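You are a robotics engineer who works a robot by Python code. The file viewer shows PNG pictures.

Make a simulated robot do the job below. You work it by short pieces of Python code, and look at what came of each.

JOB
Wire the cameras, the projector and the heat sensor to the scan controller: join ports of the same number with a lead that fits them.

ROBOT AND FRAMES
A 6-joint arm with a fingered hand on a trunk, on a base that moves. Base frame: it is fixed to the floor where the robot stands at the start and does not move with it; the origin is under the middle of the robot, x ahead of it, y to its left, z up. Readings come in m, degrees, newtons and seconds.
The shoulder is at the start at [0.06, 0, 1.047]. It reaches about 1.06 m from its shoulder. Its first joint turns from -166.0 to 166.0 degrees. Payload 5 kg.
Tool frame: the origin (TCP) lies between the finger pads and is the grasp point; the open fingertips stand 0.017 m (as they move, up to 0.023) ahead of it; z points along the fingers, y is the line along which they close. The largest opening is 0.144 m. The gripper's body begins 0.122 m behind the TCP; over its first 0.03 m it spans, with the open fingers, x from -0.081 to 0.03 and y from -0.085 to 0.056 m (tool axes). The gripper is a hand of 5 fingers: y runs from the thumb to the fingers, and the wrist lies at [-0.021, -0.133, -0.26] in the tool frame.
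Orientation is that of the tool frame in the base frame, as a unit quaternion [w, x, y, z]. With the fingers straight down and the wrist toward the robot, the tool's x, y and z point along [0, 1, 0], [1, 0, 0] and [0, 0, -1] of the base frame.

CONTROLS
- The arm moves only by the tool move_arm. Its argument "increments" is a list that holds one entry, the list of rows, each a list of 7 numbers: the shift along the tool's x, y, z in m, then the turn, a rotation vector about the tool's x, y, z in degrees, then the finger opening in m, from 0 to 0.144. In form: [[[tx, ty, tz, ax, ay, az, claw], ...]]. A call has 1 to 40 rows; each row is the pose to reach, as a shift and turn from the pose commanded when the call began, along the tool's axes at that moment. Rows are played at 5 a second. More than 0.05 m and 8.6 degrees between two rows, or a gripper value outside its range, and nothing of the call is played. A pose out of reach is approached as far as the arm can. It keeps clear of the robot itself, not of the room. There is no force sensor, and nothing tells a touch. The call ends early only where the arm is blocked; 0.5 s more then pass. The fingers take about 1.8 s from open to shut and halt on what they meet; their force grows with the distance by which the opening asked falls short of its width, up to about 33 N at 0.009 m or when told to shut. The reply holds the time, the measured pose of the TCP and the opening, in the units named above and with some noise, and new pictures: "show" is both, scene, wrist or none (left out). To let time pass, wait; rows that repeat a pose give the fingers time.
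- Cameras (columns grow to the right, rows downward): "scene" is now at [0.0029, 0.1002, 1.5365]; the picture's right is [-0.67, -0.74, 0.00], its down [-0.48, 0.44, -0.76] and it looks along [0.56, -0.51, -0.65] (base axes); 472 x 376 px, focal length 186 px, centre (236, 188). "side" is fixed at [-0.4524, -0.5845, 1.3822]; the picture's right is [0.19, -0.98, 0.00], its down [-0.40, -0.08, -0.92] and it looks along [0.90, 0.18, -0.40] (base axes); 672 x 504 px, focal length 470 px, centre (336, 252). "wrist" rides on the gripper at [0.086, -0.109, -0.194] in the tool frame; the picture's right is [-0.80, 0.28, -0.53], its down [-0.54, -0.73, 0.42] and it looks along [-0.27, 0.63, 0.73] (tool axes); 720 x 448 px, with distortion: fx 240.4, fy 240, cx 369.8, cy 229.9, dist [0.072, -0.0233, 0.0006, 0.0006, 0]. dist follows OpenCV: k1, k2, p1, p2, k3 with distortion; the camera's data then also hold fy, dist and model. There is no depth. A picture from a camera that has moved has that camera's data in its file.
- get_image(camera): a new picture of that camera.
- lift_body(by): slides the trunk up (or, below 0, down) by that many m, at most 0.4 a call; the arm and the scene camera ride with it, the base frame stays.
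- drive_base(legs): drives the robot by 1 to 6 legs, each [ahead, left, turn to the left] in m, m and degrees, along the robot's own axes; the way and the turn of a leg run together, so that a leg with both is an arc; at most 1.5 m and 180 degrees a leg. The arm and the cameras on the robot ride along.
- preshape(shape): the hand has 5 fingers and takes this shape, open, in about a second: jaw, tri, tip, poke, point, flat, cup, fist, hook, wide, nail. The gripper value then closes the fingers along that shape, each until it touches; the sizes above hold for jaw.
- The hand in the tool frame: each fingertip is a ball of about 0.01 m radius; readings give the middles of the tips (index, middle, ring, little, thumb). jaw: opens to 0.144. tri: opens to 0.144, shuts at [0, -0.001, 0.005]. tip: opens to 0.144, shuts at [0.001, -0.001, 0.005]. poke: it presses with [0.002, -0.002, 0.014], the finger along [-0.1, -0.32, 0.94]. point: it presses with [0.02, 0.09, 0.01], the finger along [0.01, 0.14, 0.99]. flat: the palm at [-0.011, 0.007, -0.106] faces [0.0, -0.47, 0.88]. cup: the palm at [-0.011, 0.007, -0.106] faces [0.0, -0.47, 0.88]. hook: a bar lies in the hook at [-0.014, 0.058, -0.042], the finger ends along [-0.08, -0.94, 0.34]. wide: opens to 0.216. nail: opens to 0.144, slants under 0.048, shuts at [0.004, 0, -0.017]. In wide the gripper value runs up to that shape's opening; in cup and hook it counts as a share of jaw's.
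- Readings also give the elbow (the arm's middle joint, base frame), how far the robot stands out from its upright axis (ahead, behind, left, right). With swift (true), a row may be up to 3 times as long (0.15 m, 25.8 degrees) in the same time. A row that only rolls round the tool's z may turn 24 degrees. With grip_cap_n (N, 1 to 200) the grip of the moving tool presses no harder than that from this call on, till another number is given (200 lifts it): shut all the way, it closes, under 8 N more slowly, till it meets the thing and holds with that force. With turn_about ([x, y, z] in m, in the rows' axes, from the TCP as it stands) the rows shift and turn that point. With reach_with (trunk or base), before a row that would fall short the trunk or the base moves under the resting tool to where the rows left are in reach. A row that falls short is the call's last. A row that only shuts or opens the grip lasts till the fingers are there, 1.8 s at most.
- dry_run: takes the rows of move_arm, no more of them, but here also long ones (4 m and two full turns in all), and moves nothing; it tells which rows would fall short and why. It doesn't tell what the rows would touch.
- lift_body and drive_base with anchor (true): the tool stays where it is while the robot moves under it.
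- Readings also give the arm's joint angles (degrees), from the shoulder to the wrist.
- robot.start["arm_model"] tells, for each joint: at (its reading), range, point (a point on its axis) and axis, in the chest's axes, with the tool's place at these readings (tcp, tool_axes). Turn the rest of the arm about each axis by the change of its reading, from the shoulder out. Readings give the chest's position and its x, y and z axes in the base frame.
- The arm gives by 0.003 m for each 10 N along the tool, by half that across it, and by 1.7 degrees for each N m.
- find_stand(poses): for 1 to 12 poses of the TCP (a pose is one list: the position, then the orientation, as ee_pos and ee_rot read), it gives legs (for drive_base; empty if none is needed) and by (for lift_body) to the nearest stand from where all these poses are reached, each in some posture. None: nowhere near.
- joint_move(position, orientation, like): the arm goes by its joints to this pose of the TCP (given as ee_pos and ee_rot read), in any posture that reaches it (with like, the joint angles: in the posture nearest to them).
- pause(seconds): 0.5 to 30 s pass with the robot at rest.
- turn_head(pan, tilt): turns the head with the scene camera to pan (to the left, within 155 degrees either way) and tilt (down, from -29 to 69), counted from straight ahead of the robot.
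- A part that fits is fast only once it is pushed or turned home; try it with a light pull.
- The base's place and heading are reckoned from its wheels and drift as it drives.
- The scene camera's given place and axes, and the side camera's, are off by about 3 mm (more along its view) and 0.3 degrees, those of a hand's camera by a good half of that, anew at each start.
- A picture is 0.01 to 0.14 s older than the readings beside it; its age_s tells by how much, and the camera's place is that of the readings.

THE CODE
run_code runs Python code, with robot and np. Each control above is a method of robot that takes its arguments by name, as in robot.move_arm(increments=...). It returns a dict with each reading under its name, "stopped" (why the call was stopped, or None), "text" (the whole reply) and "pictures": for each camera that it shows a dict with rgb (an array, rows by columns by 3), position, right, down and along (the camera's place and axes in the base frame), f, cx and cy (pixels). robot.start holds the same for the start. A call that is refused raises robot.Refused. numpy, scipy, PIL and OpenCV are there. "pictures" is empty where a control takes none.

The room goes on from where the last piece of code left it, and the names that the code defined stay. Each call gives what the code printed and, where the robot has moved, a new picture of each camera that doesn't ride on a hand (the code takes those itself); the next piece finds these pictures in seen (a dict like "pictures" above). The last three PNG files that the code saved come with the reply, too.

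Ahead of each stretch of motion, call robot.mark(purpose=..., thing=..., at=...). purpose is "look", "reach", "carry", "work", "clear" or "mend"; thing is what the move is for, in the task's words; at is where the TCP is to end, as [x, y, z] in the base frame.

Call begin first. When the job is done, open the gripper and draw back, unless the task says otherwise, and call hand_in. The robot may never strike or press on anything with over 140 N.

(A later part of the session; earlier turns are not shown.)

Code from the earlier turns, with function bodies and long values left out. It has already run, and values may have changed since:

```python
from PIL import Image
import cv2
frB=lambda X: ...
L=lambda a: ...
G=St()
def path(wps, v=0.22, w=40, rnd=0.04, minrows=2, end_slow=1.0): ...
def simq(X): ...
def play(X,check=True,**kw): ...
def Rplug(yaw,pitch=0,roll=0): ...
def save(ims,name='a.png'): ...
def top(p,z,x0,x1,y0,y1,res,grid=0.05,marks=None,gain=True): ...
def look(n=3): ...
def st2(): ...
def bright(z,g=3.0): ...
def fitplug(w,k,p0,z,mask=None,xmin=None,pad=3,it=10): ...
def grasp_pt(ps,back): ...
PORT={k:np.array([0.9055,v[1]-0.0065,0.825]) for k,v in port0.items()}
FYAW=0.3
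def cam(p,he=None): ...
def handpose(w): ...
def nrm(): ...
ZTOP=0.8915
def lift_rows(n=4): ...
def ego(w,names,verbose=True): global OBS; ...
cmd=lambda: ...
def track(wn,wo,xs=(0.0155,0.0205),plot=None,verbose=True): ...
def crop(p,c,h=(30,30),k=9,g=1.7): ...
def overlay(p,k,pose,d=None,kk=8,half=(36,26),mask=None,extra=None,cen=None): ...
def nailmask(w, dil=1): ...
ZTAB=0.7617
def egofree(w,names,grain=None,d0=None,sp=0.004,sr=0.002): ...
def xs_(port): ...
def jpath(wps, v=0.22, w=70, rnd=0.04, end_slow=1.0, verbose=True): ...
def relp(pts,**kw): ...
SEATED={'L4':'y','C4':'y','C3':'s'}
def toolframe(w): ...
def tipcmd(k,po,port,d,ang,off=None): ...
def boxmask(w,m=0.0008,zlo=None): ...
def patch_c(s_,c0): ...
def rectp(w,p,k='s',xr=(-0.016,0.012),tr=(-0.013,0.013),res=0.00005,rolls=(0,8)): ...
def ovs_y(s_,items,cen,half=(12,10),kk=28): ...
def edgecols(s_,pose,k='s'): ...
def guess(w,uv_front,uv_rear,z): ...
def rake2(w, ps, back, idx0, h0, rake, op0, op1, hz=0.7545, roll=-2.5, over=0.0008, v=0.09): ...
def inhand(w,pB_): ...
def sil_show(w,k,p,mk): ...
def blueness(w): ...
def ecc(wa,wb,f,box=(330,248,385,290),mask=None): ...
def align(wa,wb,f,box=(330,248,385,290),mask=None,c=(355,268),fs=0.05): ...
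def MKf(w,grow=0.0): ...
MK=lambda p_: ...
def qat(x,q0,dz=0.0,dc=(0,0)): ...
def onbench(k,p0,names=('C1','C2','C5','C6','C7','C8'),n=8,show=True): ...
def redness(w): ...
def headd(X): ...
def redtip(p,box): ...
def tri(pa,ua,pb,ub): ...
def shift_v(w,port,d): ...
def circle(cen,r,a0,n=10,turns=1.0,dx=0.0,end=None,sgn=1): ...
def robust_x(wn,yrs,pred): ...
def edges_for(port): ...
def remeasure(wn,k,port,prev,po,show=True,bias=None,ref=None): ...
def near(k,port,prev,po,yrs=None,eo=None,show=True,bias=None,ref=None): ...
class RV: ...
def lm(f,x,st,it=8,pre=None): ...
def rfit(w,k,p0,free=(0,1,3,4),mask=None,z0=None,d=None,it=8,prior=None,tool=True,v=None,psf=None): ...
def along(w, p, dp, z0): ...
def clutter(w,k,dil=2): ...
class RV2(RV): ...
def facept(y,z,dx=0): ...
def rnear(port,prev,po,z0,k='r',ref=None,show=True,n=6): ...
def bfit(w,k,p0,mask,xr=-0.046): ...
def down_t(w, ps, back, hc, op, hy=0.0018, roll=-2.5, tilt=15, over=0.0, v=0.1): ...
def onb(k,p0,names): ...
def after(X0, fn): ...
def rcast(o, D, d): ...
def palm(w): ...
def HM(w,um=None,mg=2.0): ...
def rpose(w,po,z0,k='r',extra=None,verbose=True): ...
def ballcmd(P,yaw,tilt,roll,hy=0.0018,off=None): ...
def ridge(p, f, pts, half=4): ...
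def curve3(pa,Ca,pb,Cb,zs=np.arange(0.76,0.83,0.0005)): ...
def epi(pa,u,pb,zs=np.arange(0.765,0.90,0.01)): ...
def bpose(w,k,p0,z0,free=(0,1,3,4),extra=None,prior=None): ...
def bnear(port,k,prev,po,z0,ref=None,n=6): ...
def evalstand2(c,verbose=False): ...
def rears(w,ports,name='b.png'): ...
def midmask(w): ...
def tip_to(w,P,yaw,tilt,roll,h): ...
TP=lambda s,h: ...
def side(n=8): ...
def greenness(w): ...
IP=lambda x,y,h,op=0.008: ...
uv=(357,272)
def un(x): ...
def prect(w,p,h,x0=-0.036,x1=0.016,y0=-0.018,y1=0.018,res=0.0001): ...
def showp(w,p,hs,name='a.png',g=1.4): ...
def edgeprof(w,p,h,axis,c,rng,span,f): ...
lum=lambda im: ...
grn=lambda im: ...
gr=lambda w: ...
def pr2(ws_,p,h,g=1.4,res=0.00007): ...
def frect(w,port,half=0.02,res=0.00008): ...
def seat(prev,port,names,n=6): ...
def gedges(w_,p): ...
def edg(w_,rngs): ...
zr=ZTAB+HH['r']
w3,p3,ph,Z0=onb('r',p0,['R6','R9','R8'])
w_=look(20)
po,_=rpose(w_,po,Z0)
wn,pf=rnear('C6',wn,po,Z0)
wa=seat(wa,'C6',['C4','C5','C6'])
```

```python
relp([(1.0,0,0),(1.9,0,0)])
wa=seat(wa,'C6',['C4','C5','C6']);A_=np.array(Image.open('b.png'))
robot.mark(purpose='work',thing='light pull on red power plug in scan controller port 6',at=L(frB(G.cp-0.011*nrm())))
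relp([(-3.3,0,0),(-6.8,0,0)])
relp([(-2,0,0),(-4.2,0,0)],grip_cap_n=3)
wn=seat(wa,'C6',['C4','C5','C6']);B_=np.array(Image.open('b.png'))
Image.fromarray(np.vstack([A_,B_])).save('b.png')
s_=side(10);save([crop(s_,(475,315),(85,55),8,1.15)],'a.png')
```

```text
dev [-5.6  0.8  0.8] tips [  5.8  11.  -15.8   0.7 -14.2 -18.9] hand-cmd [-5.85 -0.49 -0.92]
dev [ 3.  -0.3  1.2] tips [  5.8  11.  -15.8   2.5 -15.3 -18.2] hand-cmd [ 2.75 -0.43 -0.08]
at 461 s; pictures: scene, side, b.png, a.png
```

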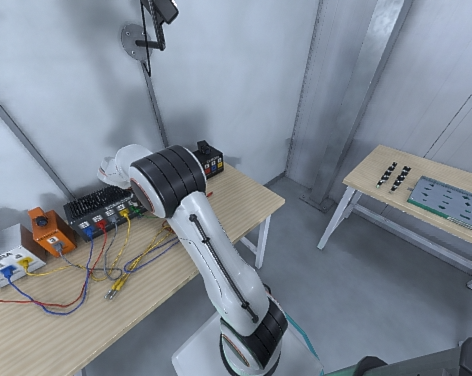

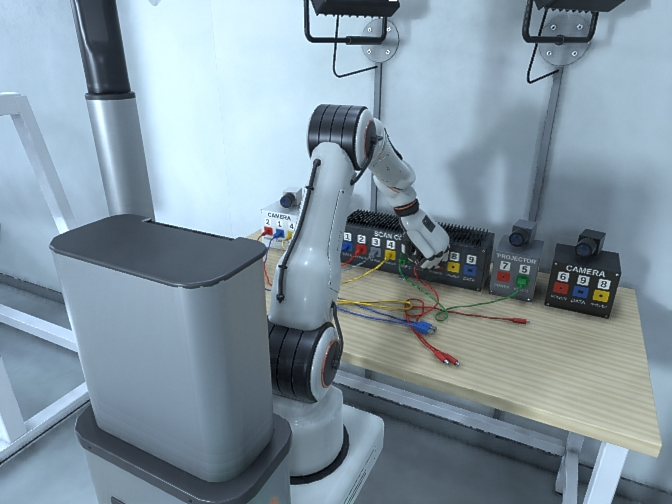

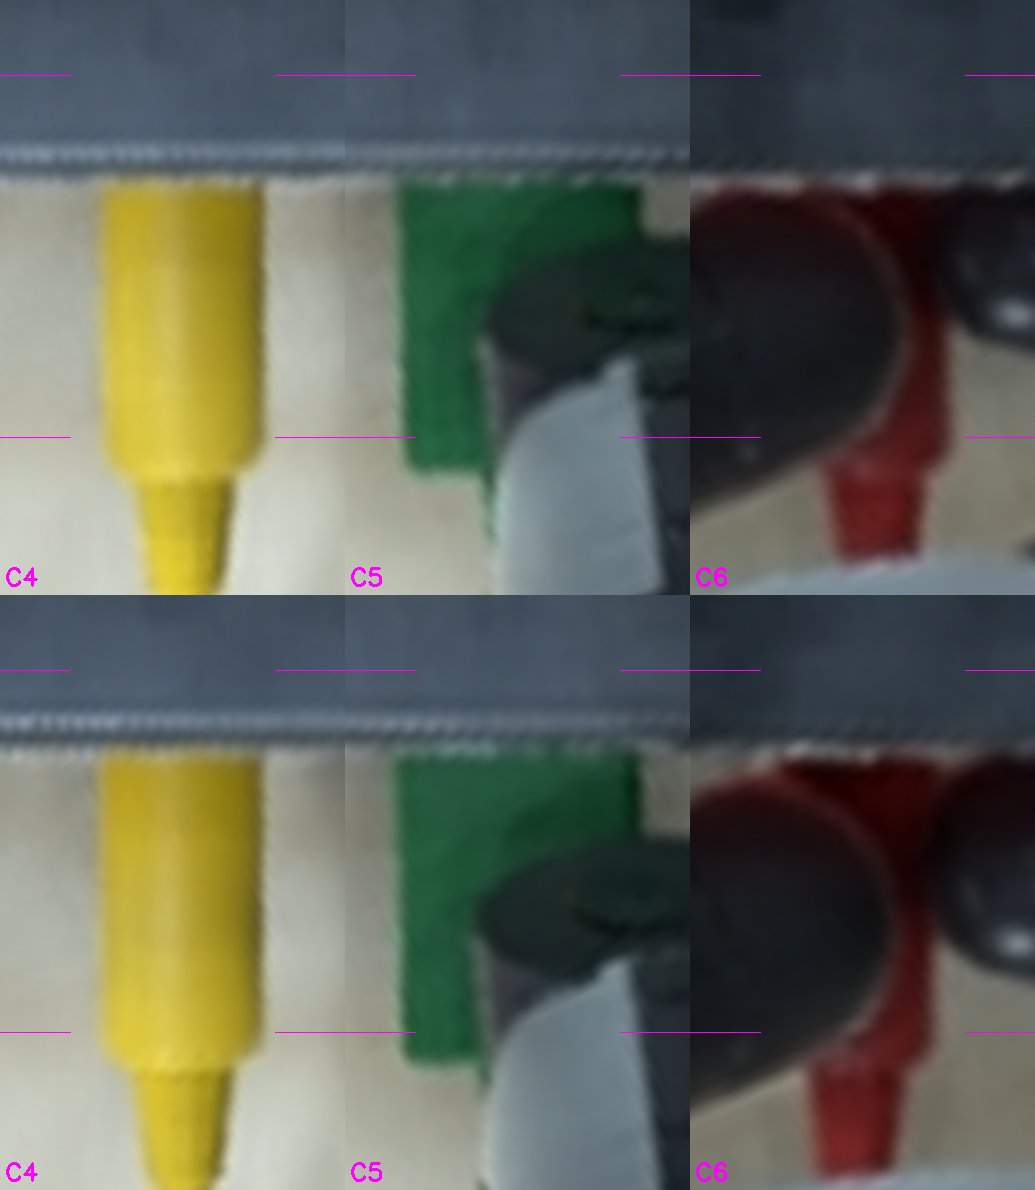

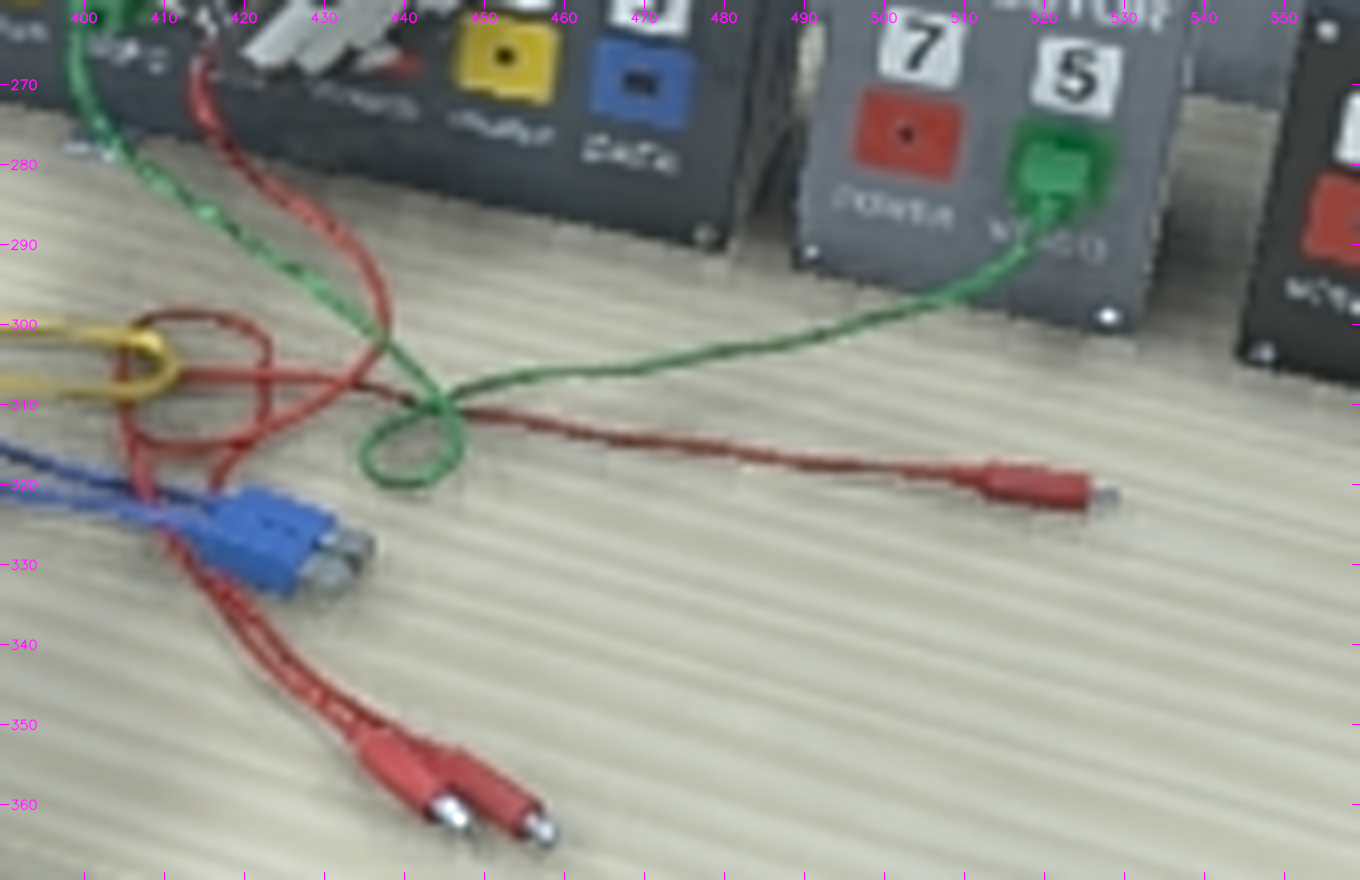

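```python
SEATED['C6']='r'
gF=guess(s_,(525.8,321.2),(512.6,319.5),zr);pF=np.array([gF[0],gF[1],zr,gF[2],0,0]);pF,r2_=fitplug(s_,'r',pF,zr);print(gF,pF,r2_)
g=grasp_pt(pF,0.018);OFF=np.array([0.0035,-0.001,-0.0005])
hv=ballcmd([g[0],g[1]-0.004,ZTAB+0.062],-50,13,0);print(hv)
c0=cmd()
X=after(np.array([[*c0,0.021]]),lambda:jpath([[c0[0]-0.012,c0[1]-0.004,c0[2]+0.03,*c0[3:],0.023],[0.81,-0.46,0.85,-20,13,8,0.026],[0.787,-0.61,0.835,-44,13,1,0.028],[*hv,0.028]],v=0.2,w=50,rnd=0.04))
print(X.round(3))
```

```text
[  0.7976  -0.6585 -77.7375] [  0.7971  -0.658    0.768  -78.1556   0.       0.    ] (1.32, 5.08)
[  0.7884  -0.6443   0.8065 -50.      13.       0.    ]
rows 12 max turn 7.2 tilt 12.0 16.0 roll 0.0 17.0 {'err': np.float64(0.0001), 'smin': np.float64(0.091), 'dq': array([3., 4., 0., 4., 4., 5., 3.]), 'q': array([ 12.,  38.,   0.,  79., -66.,  98., 113.]), 'lo': array([ -6.,  21.,   0.,  79., -66.,  62.,  98.]), 'hi': array([ 12.,  38.,   0.,  95., -44.,  98., 113.])}
[[  0.89   -0.355   0.808   1.863  15.798  16.97    0.021]
 [  0.887  -0.356   0.815   1.863  15.785  16.963   0.021]
 [  0.878  -0.362   0.832   0.999  15.549  16.68    0.023]
 [  0.858  -0.389   0.841  -4.581  14.287  14.717   0.024]
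 [  0.837  -0.42    0.845 -11.316  13.304  11.97    0.025]
 [  0.818  -0.452   0.848 -18.007  12.853   9.077   0.026]
 [  0.806  -0.488   0.847 -24.382  12.541   6.653   0.026]
 [  0.8    -0.525   0.843 -30.325  12.281   4.793   0.027]
 [  0.794  -0.562   0.84  -36.284  12.356   3.045   0.027]
 [  0.789  -0.599   0.834 -42.278  12.716   1.471   0.028]
 [  0.788  -0.626   0.822 -46.81   12.931   0.516   0.028]
 [  0.788  -0.64    0.81  -49.207  12.97    0.123   0.028]
 [  0.788  -0.644   0.806 -50.     13.      0.      0.028]]
at 461 s; pictures: none, as the robot has not moved
```

```python
robot.mark(purpose='clear',thing='red power plug in scan controller port 6',at=L(frB(X[2][:3])))
play(X[:1],grip_cap_n=5)
robot.mark(purpose='reach',thing='red power lead, second plug',at=L(frB(hv[:3])))
play(X[1:])
w1=look(10);st2()
egofree(w1,['R6','R9','R8'],sr=0.0012)
Image.fromarray(bright(w1['rgb'],1.5)).resize((1440,896),Image.BICUBIC).save('b.png')
save([top(w1,zr,0.74,0.90,-0.71,-0.55,0.0002,grid=0.01)],'a.png')
```

```text
t 465.8 tcp [ 0.7918 -0.6449  0.8073] [-49.5   12.93   0.02] dev mm [ 3.3 -0.6  0.8] [ 0.5  -0.07  0.02] open 0.0273 tips [  2.9  23.8 -16.7   1.8 -25.2 -18. ]
263 corr [-0.45 -0.51 -1.9 ] [-0.    0.    0.02] sig [0.296  0.9294 1.3906] res [ 0.2 -0.6  0.2  1.1 -0.7 -0.1]
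at 466 s; pictures: scene, side, b.png, a.png
```

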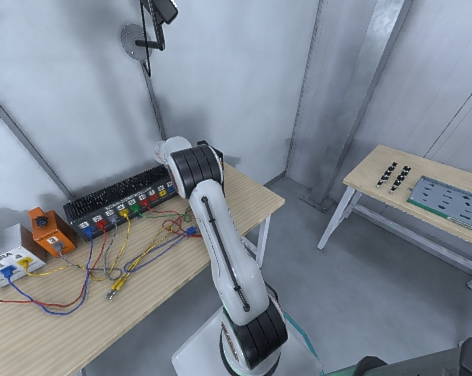

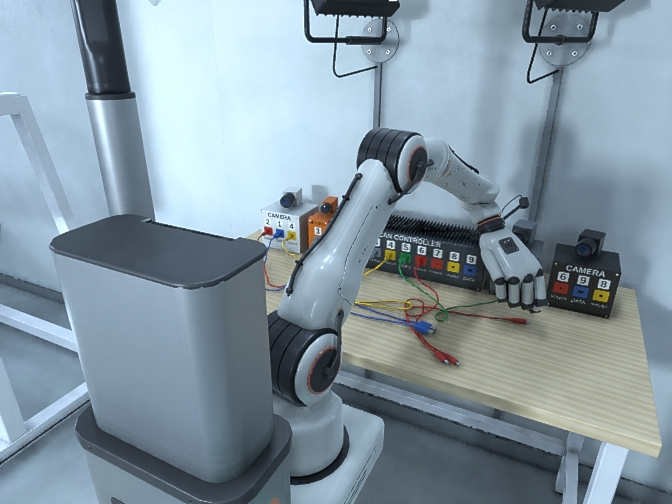

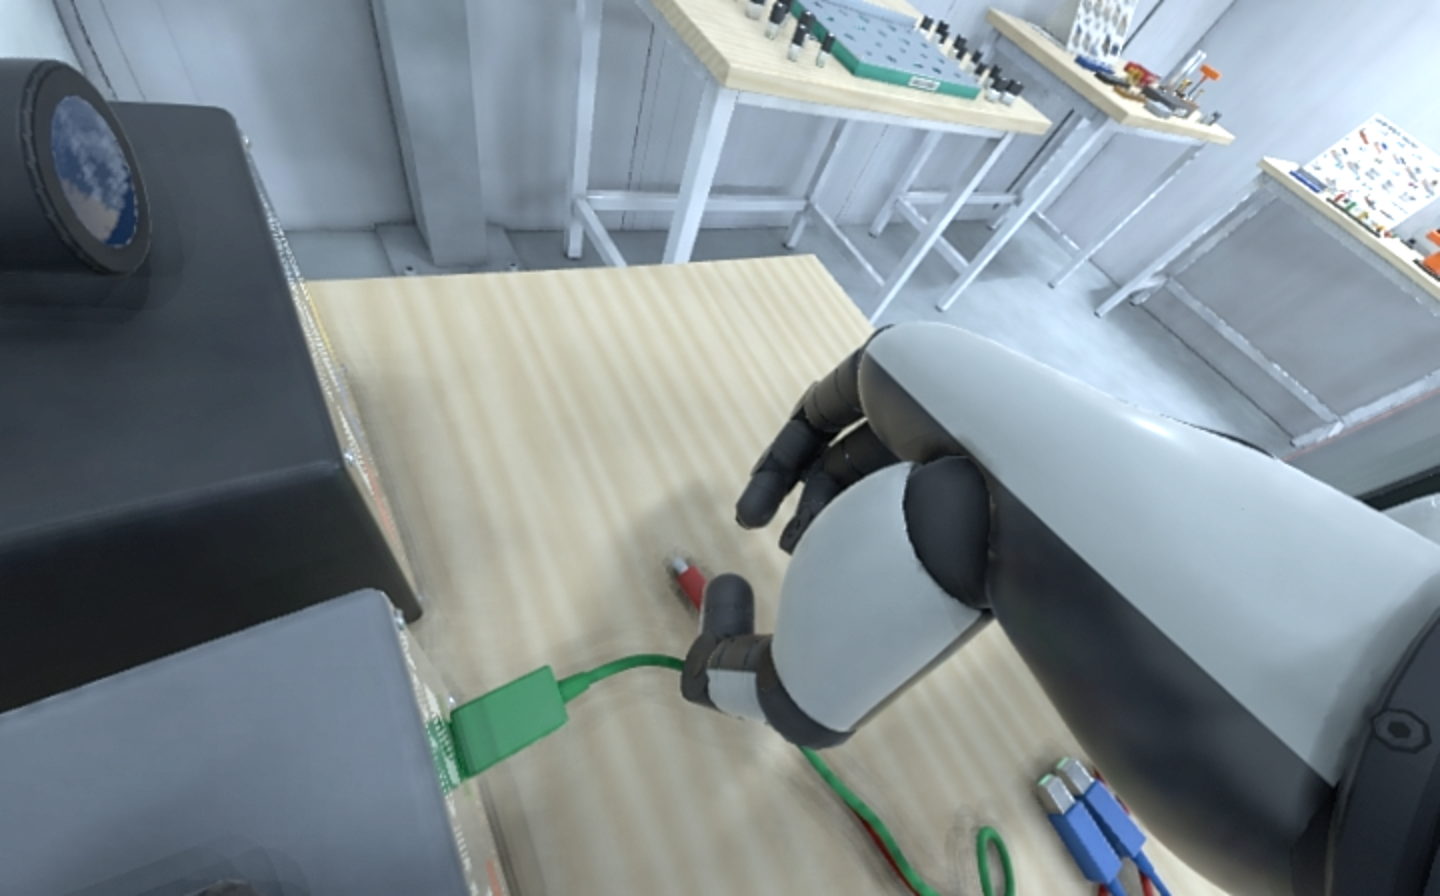

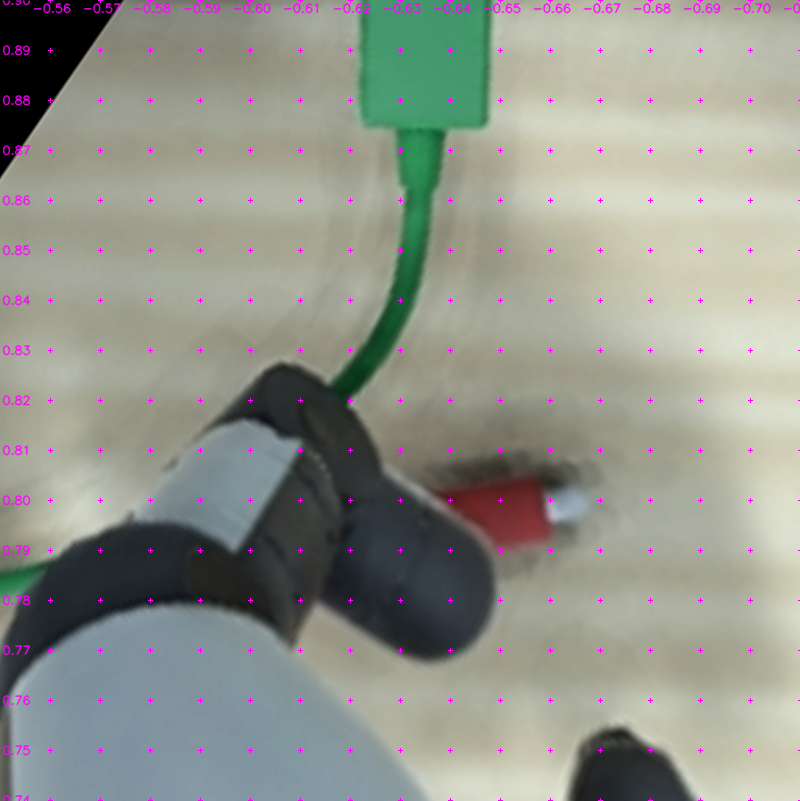

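```python
w1['corr']=np.zeros(6)
pF,rm=bfit(w1,'r',np.array([0.798,-0.659,zr,-82,0,0]),nailmask(w1,2));print(pF,rm)
pz=pF.copy();g=grasp_pt(pF,0.0185);pz[3]=-49;pz[:3]=g+0.0185*Rplug(pz[3])[:,0]
X=down_t(w1,pz,back=0.0185,hc=0.011,op=0.028,roll=1.5,tilt=13,v=0.07,hy=0.001)
X[:,2]-=0.0003
print(X[-1],len(X),simq(X))
robot.mark(purpose='reach',thing='red power lead, second plug',at=L(frB(X[-1][:3])))
play(X,grip_cap_n=5)
w2=look(6);st2()
save([crop(w2,(345,300),(70,65),7,1.6)],'a.png')
```

```text
[  0.798   -0.6581   0.768  -80.8945   0.       0.    ] (4.57, 1.31)
[  0.7917  -0.6384   0.7544 -49.5051  13.001    1.5146   0.028 ] 8 {'err': np.float64(0.0001), 'smin': np.float64(0.089), 'dq': array([0., 1., 0., 1., 1., 2., 1.]), 'q': array([ 12.,  40.,   0.,  82., -63.,  90., 120.]), 'lo': array([ 12.,  38.,   0.,  78., -66.,  90., 113.]), 'hi': array([ 12.,  40.,   0.,  82., -63.,  98., 120.])}
t 467.9 tcp [ 0.7956 -0.6389  0.7547] [-49.38  12.82   1.39] dev mm [ 3.9 -0.5  0.3] [ 0.13 -0.18 -0.13] open 0.0274 tips [  2.9  23.8 -16.7   1.8 -25.2 -18. ]
at 468 s; pictures: scene, side, a.png
```

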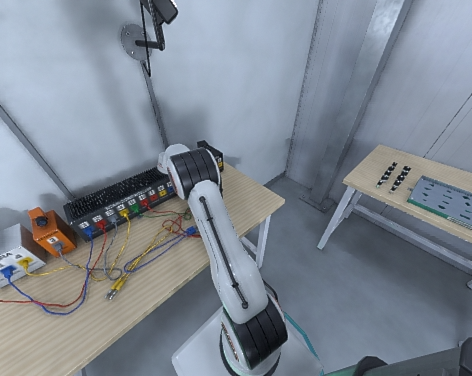

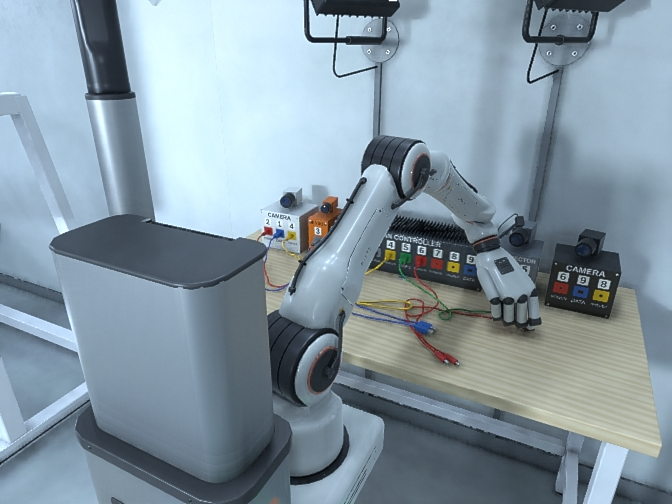

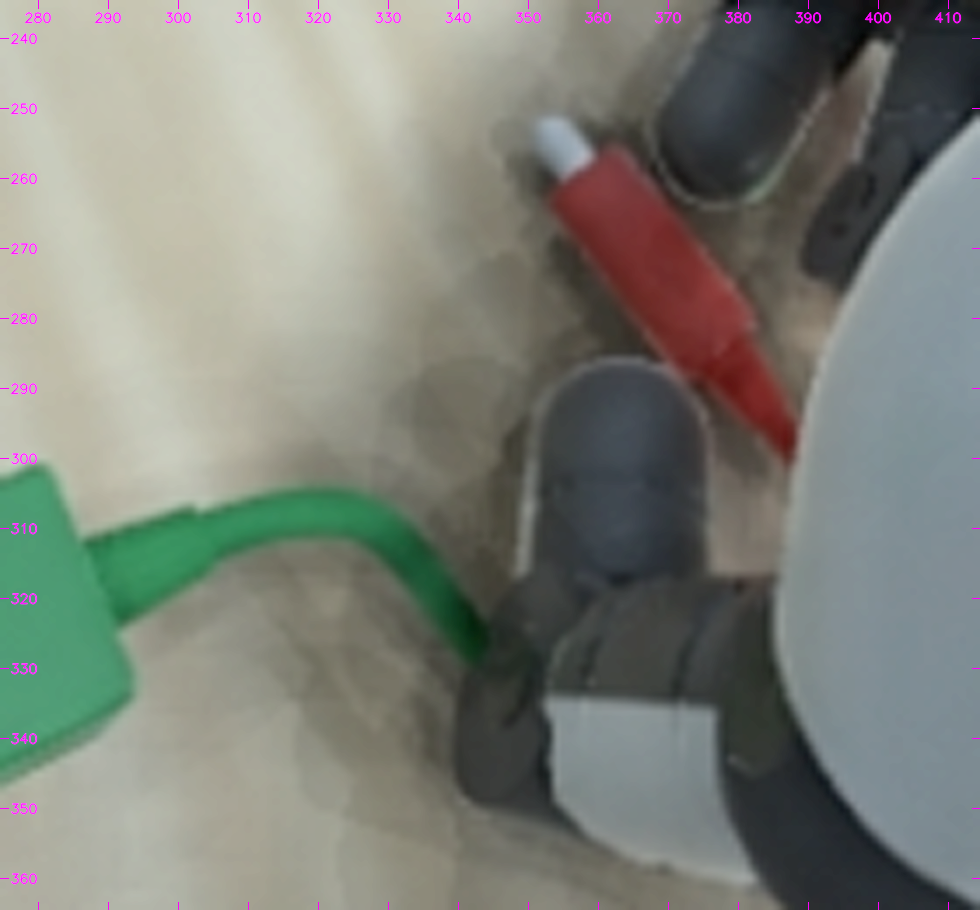

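```python
c0=cmd();c0[:3]-=0.0008*Rplug(-49)[:,0]
play([[*c0,0.0]],grip_cap_n=5)
play([[*c0,0.0]],grip_cap_n=16)
w3=look(10);st2()
p0=guess(w3,(350,269.8),(377,283.5),zr);p0=np.array([p0[0],p0[1],zr,p0[2],0,0])
p3,rm=bfit(w3,'r',p0,HM(w3,366)|clutter(w3,'r'));ph=inhand(w3,p3);R_=Rplug(*ph[3:]);Z0b=ph[2]-(ph[0]-0.004)*R_[2,0]/R_[0,0];print(p3,(ph[:3]*1000).round(2),ph[3:].round(1),Z0b,rm)
rpose(w3,ph,Z0b)
save([overlay(w3,'r',p3,kk=10,half=(36,30),cen=uv),crop(w3,uv,(36,30),10,1.6)],'a.png')
```

```text
t 470.1 tcp [ 0.7939 -0.6379  0.7549] [-49.24  12.87   1.3 ] dev mm [ 2.8 -0.1  0.5] [ 0.26 -0.14 -0.22] open 0.0042 tips [  6.3   9.9 -15.3   3.  -15.  -18.1]
[  0.8091  -0.6521   0.768  -52.402    0.       0.    ] [22.63  3.51  8.68] [ -3.2 -12.8  -2. ] 0.012928941248952719 (5.94, 1.4)
in hand [22.56  3.41  8.7 ] [ -1.1 -12.8] colour pitch -14.8 +- 0.7 (6.73, 2.65)
at 470 s; pictures: scene, side, a.png
```

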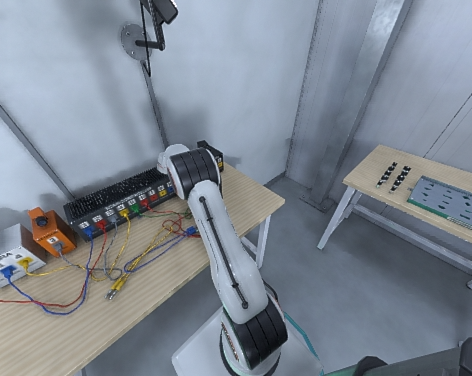

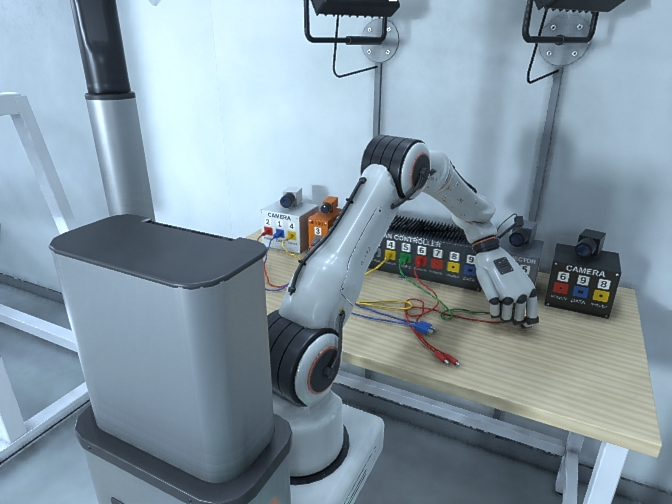

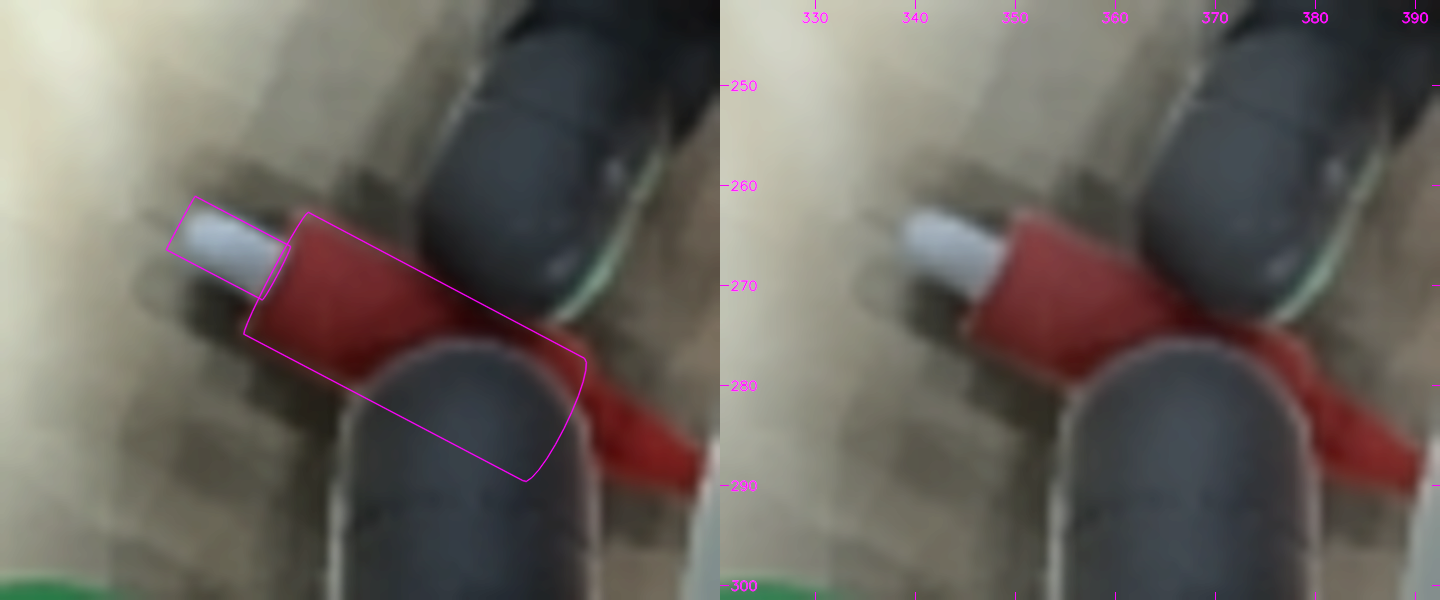

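```python
Z0=0.01275;po=ph.copy();po,_=rpose(w3,po,Z0);wb=w3;po_b=po.copy();po[5]=-1.5
OFF=np.array([0.004,-0.0015,-0.0005])
t=tipcmd('r',po,'R6',(-68,0,2),(0,0,0));print(t)
c0=cmd()
X=after(np.array(lift_rows(2)),lambda:jpath([[c0[0]-0.008,c0[1]-0.03,c0[2]+0.04,c0[3]+5,c0[4],c0[5],0],[t[0]-0.016,t[1]-0.004,t[2]+0.004,-20,t[4],t[5],0],[*t,0]],v=0.09,w=35,rnd=0.04))
t2=tipcmd('r',po,'R6',(12,0,0),(0,0,0));after(X,lambda:jpath([[*t2,0]]))
robot.mark(purpose='carry',thing='red power lead to right camera port 6',at=L(frB(t[:3])))
play(X)
ws=look(14);st2();ego(ws,['R6','R9','R8'])
pn,pc=rpose(ws,po,Z0)
align(wb,ws,redness,box=(338,256,392,294),mask=HM(ws)|HM(wb))
save([overlay(toolframe(ws),'r',pn,kk=10,half=(36,30),cen=uv),crop(ws,uv,(36,30),10,1.6)],'a.png')
s_=side(8);save([crop(s_,(485,315),(95,55),7,1.15)],'b.png')
```

```text
in hand [22.51  3.32  8.53] [ -1.1 -12.8] colour pitch -13.2 +- 0.5 (6.71, 2.71)
[ 0.8093 -0.7218  0.8098  1.3259 12.7607  1.1566]
rows 12 max turn 6.4 tilt 13.0 13.0 roll 1.0 2.0 {'err': np.float64(0.0), 'smin': np.float64(0.085), 'dq': array([2., 2., 0., 2., 1., 6., 4.]), 'q': array([ 24.,  26.,   0.,  97., -57.,  45.,  88.]), 'lo': array([ 12.,  26.,   0.,  81., -64.,  45.,  88.]), 'hi': array([ 24.,  39.,   0.,  97., -57.,  92., 118.])}
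rows 5 max turn 0.1 tilt 13.0 13.0 roll 1.0 1.0 {'err': np.float64(0.0001), 'smin': np.float64(0.083), 'dq': array([1., 4., 0., 6., 1., 3., 2.]), 'q': array([ 21.,  37.,   0.,  79., -55.,  53.,  82.]), 'lo': array([ 21.,  26.,   0.,  79., -57.,  45.,  82.]), 'hi': array([ 24.,  37.,   0.,  97., -55.,  53.,  88.])}
t 473.4 tcp [ 0.8123 -0.7226  0.8107] [ 1.72 12.73  1.19] dev mm [ 3.  -0.8  0.9] [ 0.39 -0.03  0.04] open 0.0028 tips [  4.3   9.9 -16.1   3.  -15.  -18.1]
resid [('R6', [0.01, -0.07], 0.1), ('R9', [-0.05, 0.16], 0.11), ('R8', [0.03, -0.12], 0.14)]
corr mm [ 1.11  0.13 -0.3 ] [ 0.003 -0.015  0.009] face [0.9067 0.3168 0.8206] [45.1  46.01 48.13 45.05]
in hand [22.23  3.54  8.6 ] [ -0.8 -12.8] colour pitch -13.3 +- 0.5 (2.5, 1.26)
shift [0.41 0.  ] turn 0.48
at 476 s; pictures: scene, side, a.png, b.png
```

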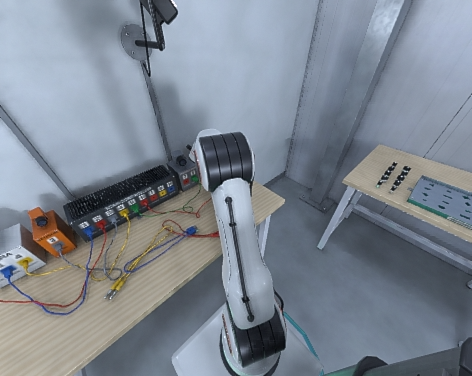

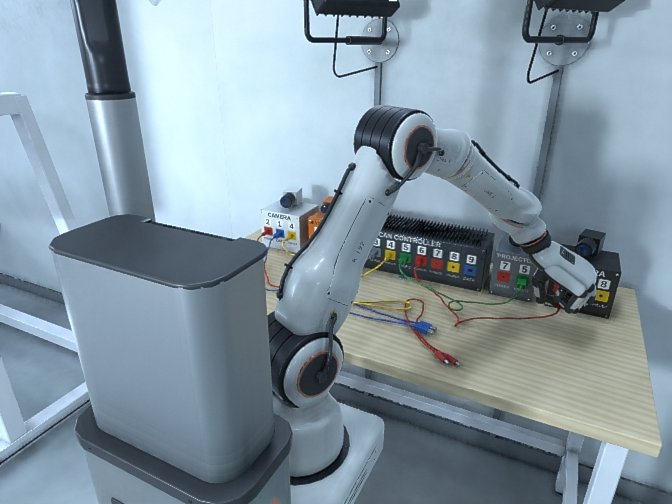

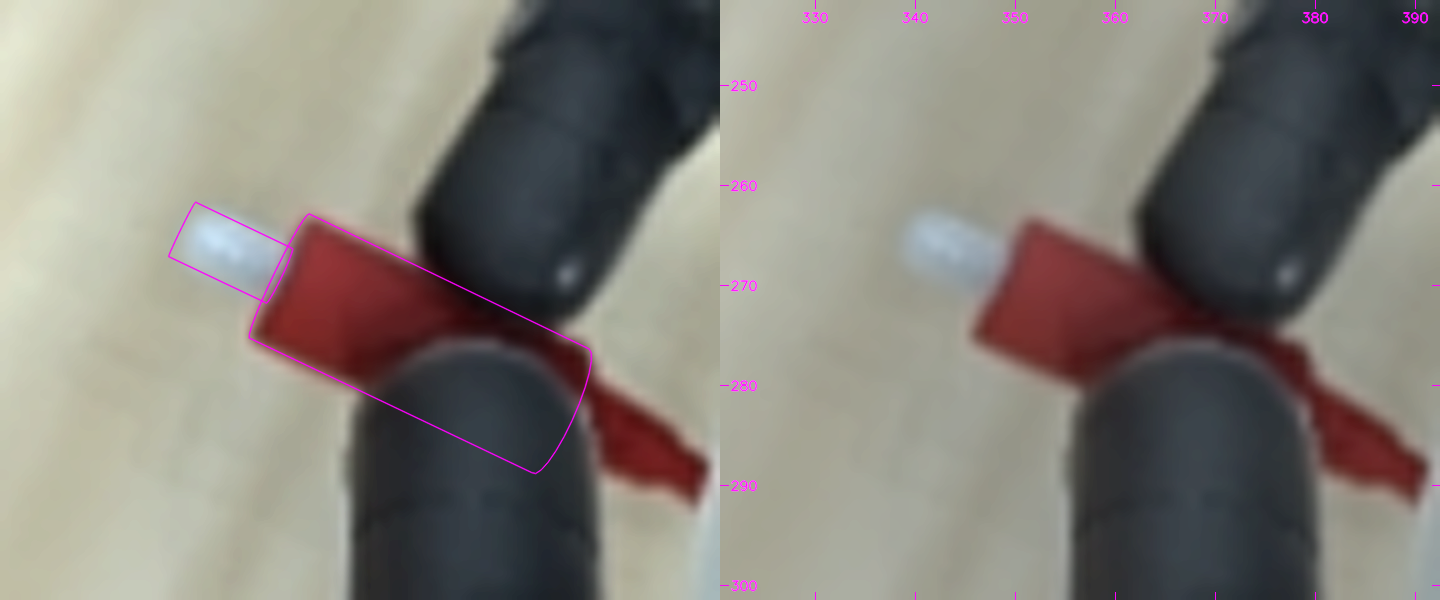

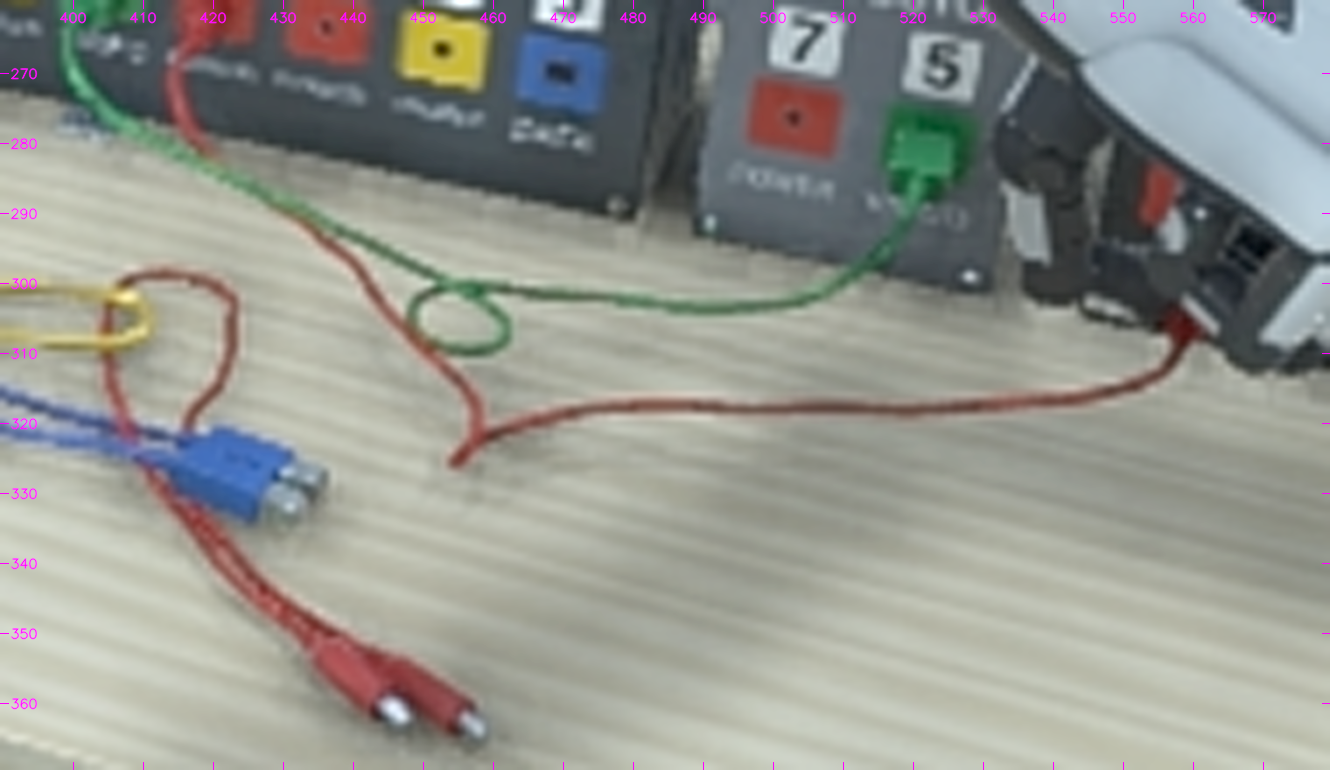

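```python
po=pn.copy();wr=ws
OFF=handpose(ws)[0]-G.cp;print(OFF)
t=tipcmd('r',po,'R6',(-5.0,0.0,0.2),(0,0,0),off=OFF+[0,0.0005,-0.0006]);print(t)
X=path([[*t,0]],v=0.07,end_slow=1.6)
robot.mark(purpose='carry',thing='red power lead to right camera port 6',at=L(frB(t[:3])))
play(X)
wn,pf=rnear('R6',ws,po,Z0);align(wr,wn,redness,box=(338,256,368,294),mask=HM(wn)|HM(wr)|boxmask(wn));track(wn,ws,xs=xs_('R6'),plot='c.png')
Image.fromarray(bright(wn['rgb'],1.5)).resize((1440,896),Image.BICUBIC).save('b.png')
```

```text
[ 0.0048 -0.0017 -0.    ]
[ 0.8711 -0.7219  0.8081  0.9643 12.7535  1.2296]
in hand [22.14  3.63  8.62] [ -0.5 -12.8] colour pitch -13.2 +- 0.7 (4.38, 1.71)
dev [ 3.4 -0.2 -0.6] tips [  4.3   9.9 -16.1   3.  -15.  -18.1] hand-cmd [5.13 0.54 0.16] edge [0.78 0.92 1.29] cam x 3.1
plug change [-0.09  0.09  0.26] >> tip [-4.8   2.1   0.99] [ 1.2 -0.1  0.3] if unmoved [-4.7   1.96  0.98]
shift [-0.13 -0.08] turn 0.57
track n 12 dy,dz mm [-0.   0.1] roll 0.018 last [-0.01  0.13  0.35] tip sig mm [0.18 0.27] rms deg 0.045 angles [17 19 29 30 59 73 17 28 29 30 59 72]
at 478 s; pictures: scene, side, a.png, c.png, b.png
```

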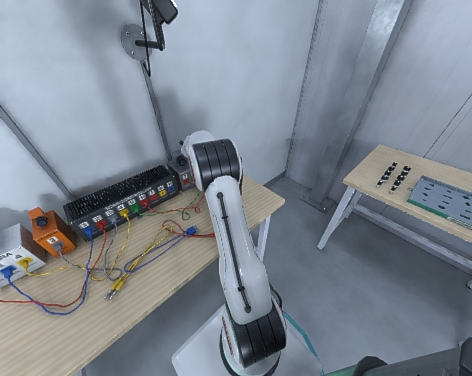

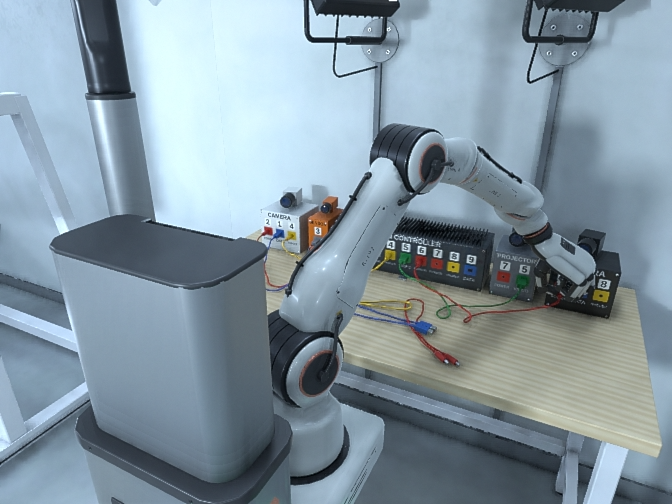

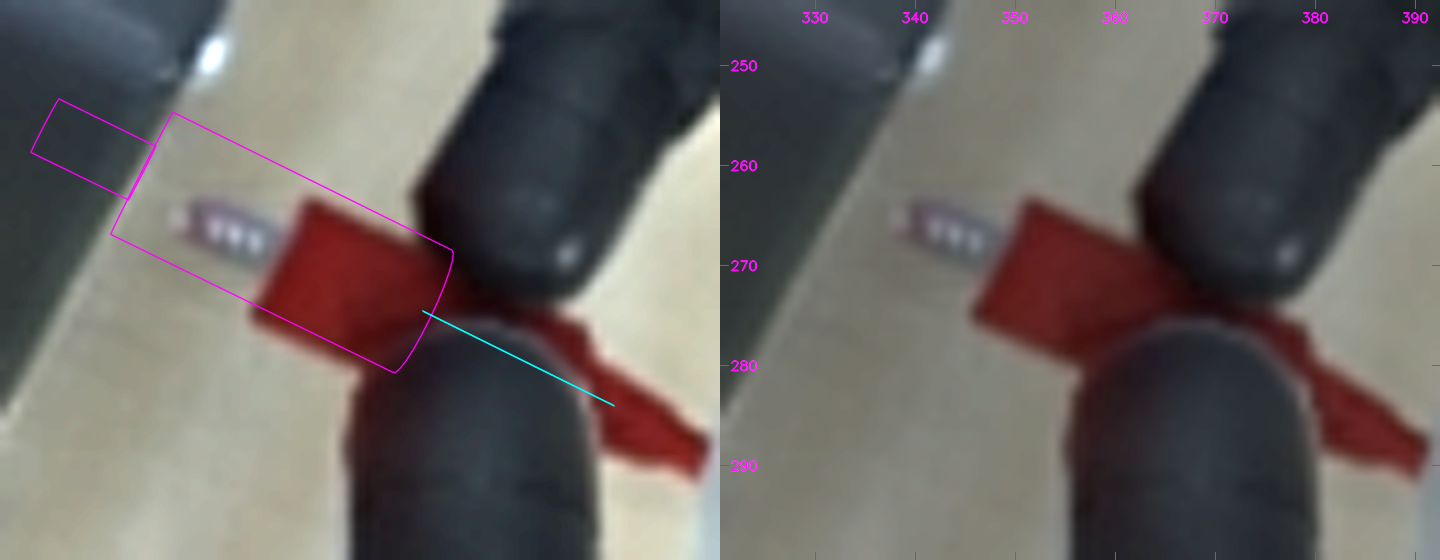

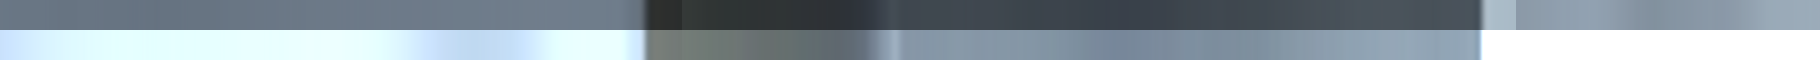

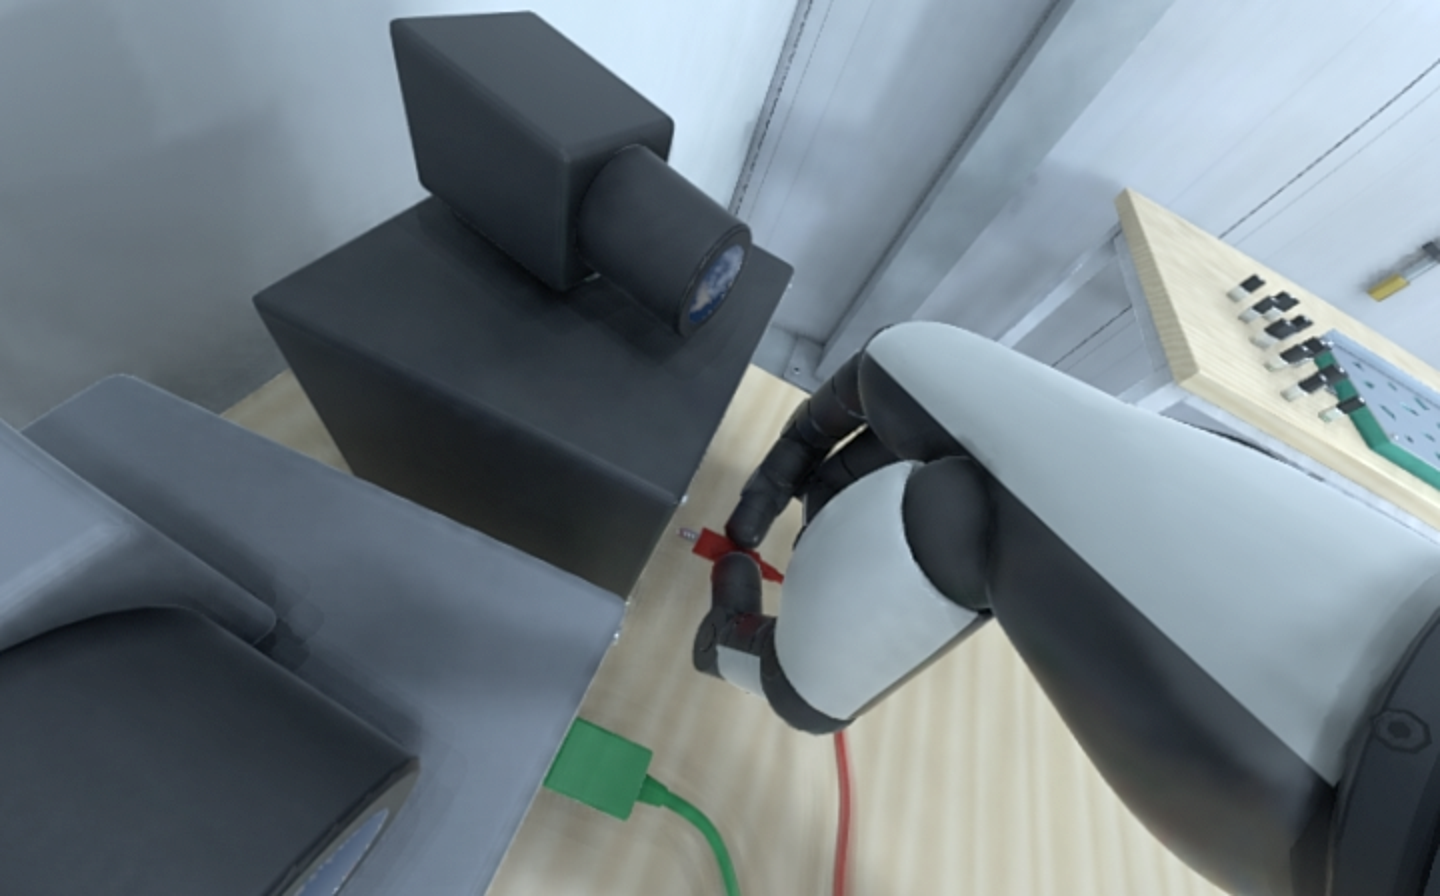

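```python
pg=np.r_[PORT['P5'],FYAW,0,0]
def lm_green(w_,port='P5'):
    pg=np.r_[PORT[port],FYAW,0,0];f=grn
    a=edgeprof(w_,pg,.0055,'y',.0098,.004,(-.026,-.012),lum)[0];b=edgeprof(w_,pg,.0055,'y',-.0098,.004,(-.026,-.012),lum)[0];c=edgeprof(w_,pg,.0055,'x',-.0297,.004,(.005,.0085),lum)[0]
    return a,b,round((a+b)/2,2),c,((cam(w_)[0]-PORT[port])*1000).round(1)
print(lm_green(ws),lm_green(wn))
save([np.ascontiguousarray(np.clip(prect(w_,pg,.0055,res=0.00008)[2]*1.4,0,255).astype(np.uint8)) for w_ in (ws,wn)],'a.png')
save([top(w_,ZTOP,0.89,0.99,-0.86,-0.62,0.00033,grid=0.02) for w_ in (ws,wn)],'b.png')
```

```text
(10.44, -8.11, 1.17, -32.4, array([-59. ,  10.5, 200.4])) (11.39, -8.29, 1.55, -30.39, array([  3.3,  10.9, 199.9]))
at 478 s; pictures: a.png, b.png
```

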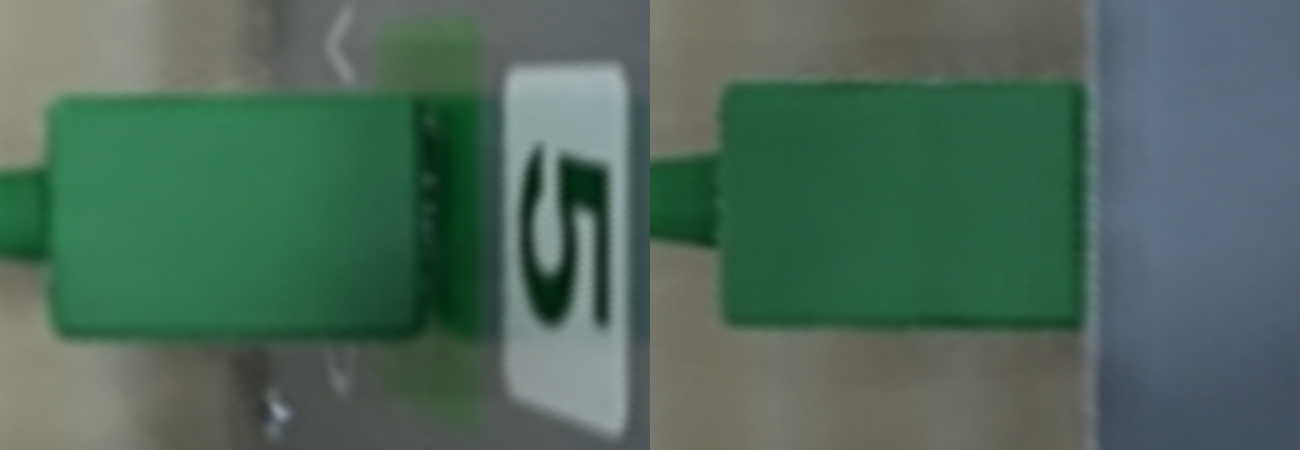

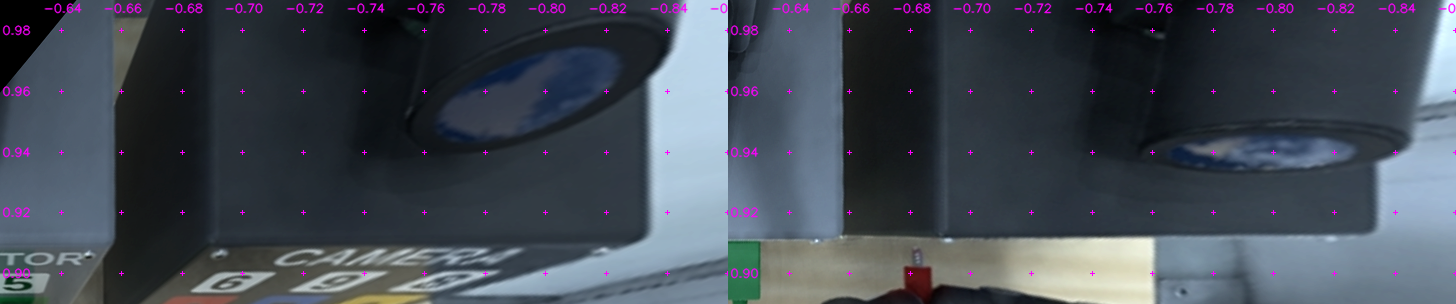

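```python
def gap(w_,port,h,res=0.00004,x0=-0.010,x1=0.008):
    pg=np.r_[PORT[port],FYAW,0,0];im=prect(w_,pg,h,x0=x0,x1=x1,y0=-0.014,y1=0.014,res=res)[2];im=np.ascontiguousarray(np.clip(im*1.7,0,255).astype(np.uint8))
    for x in (0,-0.002): c=int((x-x0)/res);cv2.line(im,(c,0),(c,40),(255,0,255),1);cv2.line(im,(c,im.shape[0]-40),(c,im.shape[0]),(255,0,255),1)
    cv2.putText(im,port,(5,25),0,0.8,(255,0,255),2);print(port,((cam(w_)[0]-PORT[port])*1000).round(1));return im
save([gap(ws,'P5',0.0055),gap(w_,'C5',0.0055),gap(w_,'C3',0.0052)],'a.png')
print(lm_green(w_,'C5'))
```

```text
P5 [-59.   10.5 200.4]
C5 [-64.3  -0.2 222.8]
C3 [-63.8 -92.3 222.8]
(9.98, -8.81, 0.58, -31.51, array([-64.3,  -0.2, 222.8]))
at 478 s; pictures: a.png
```

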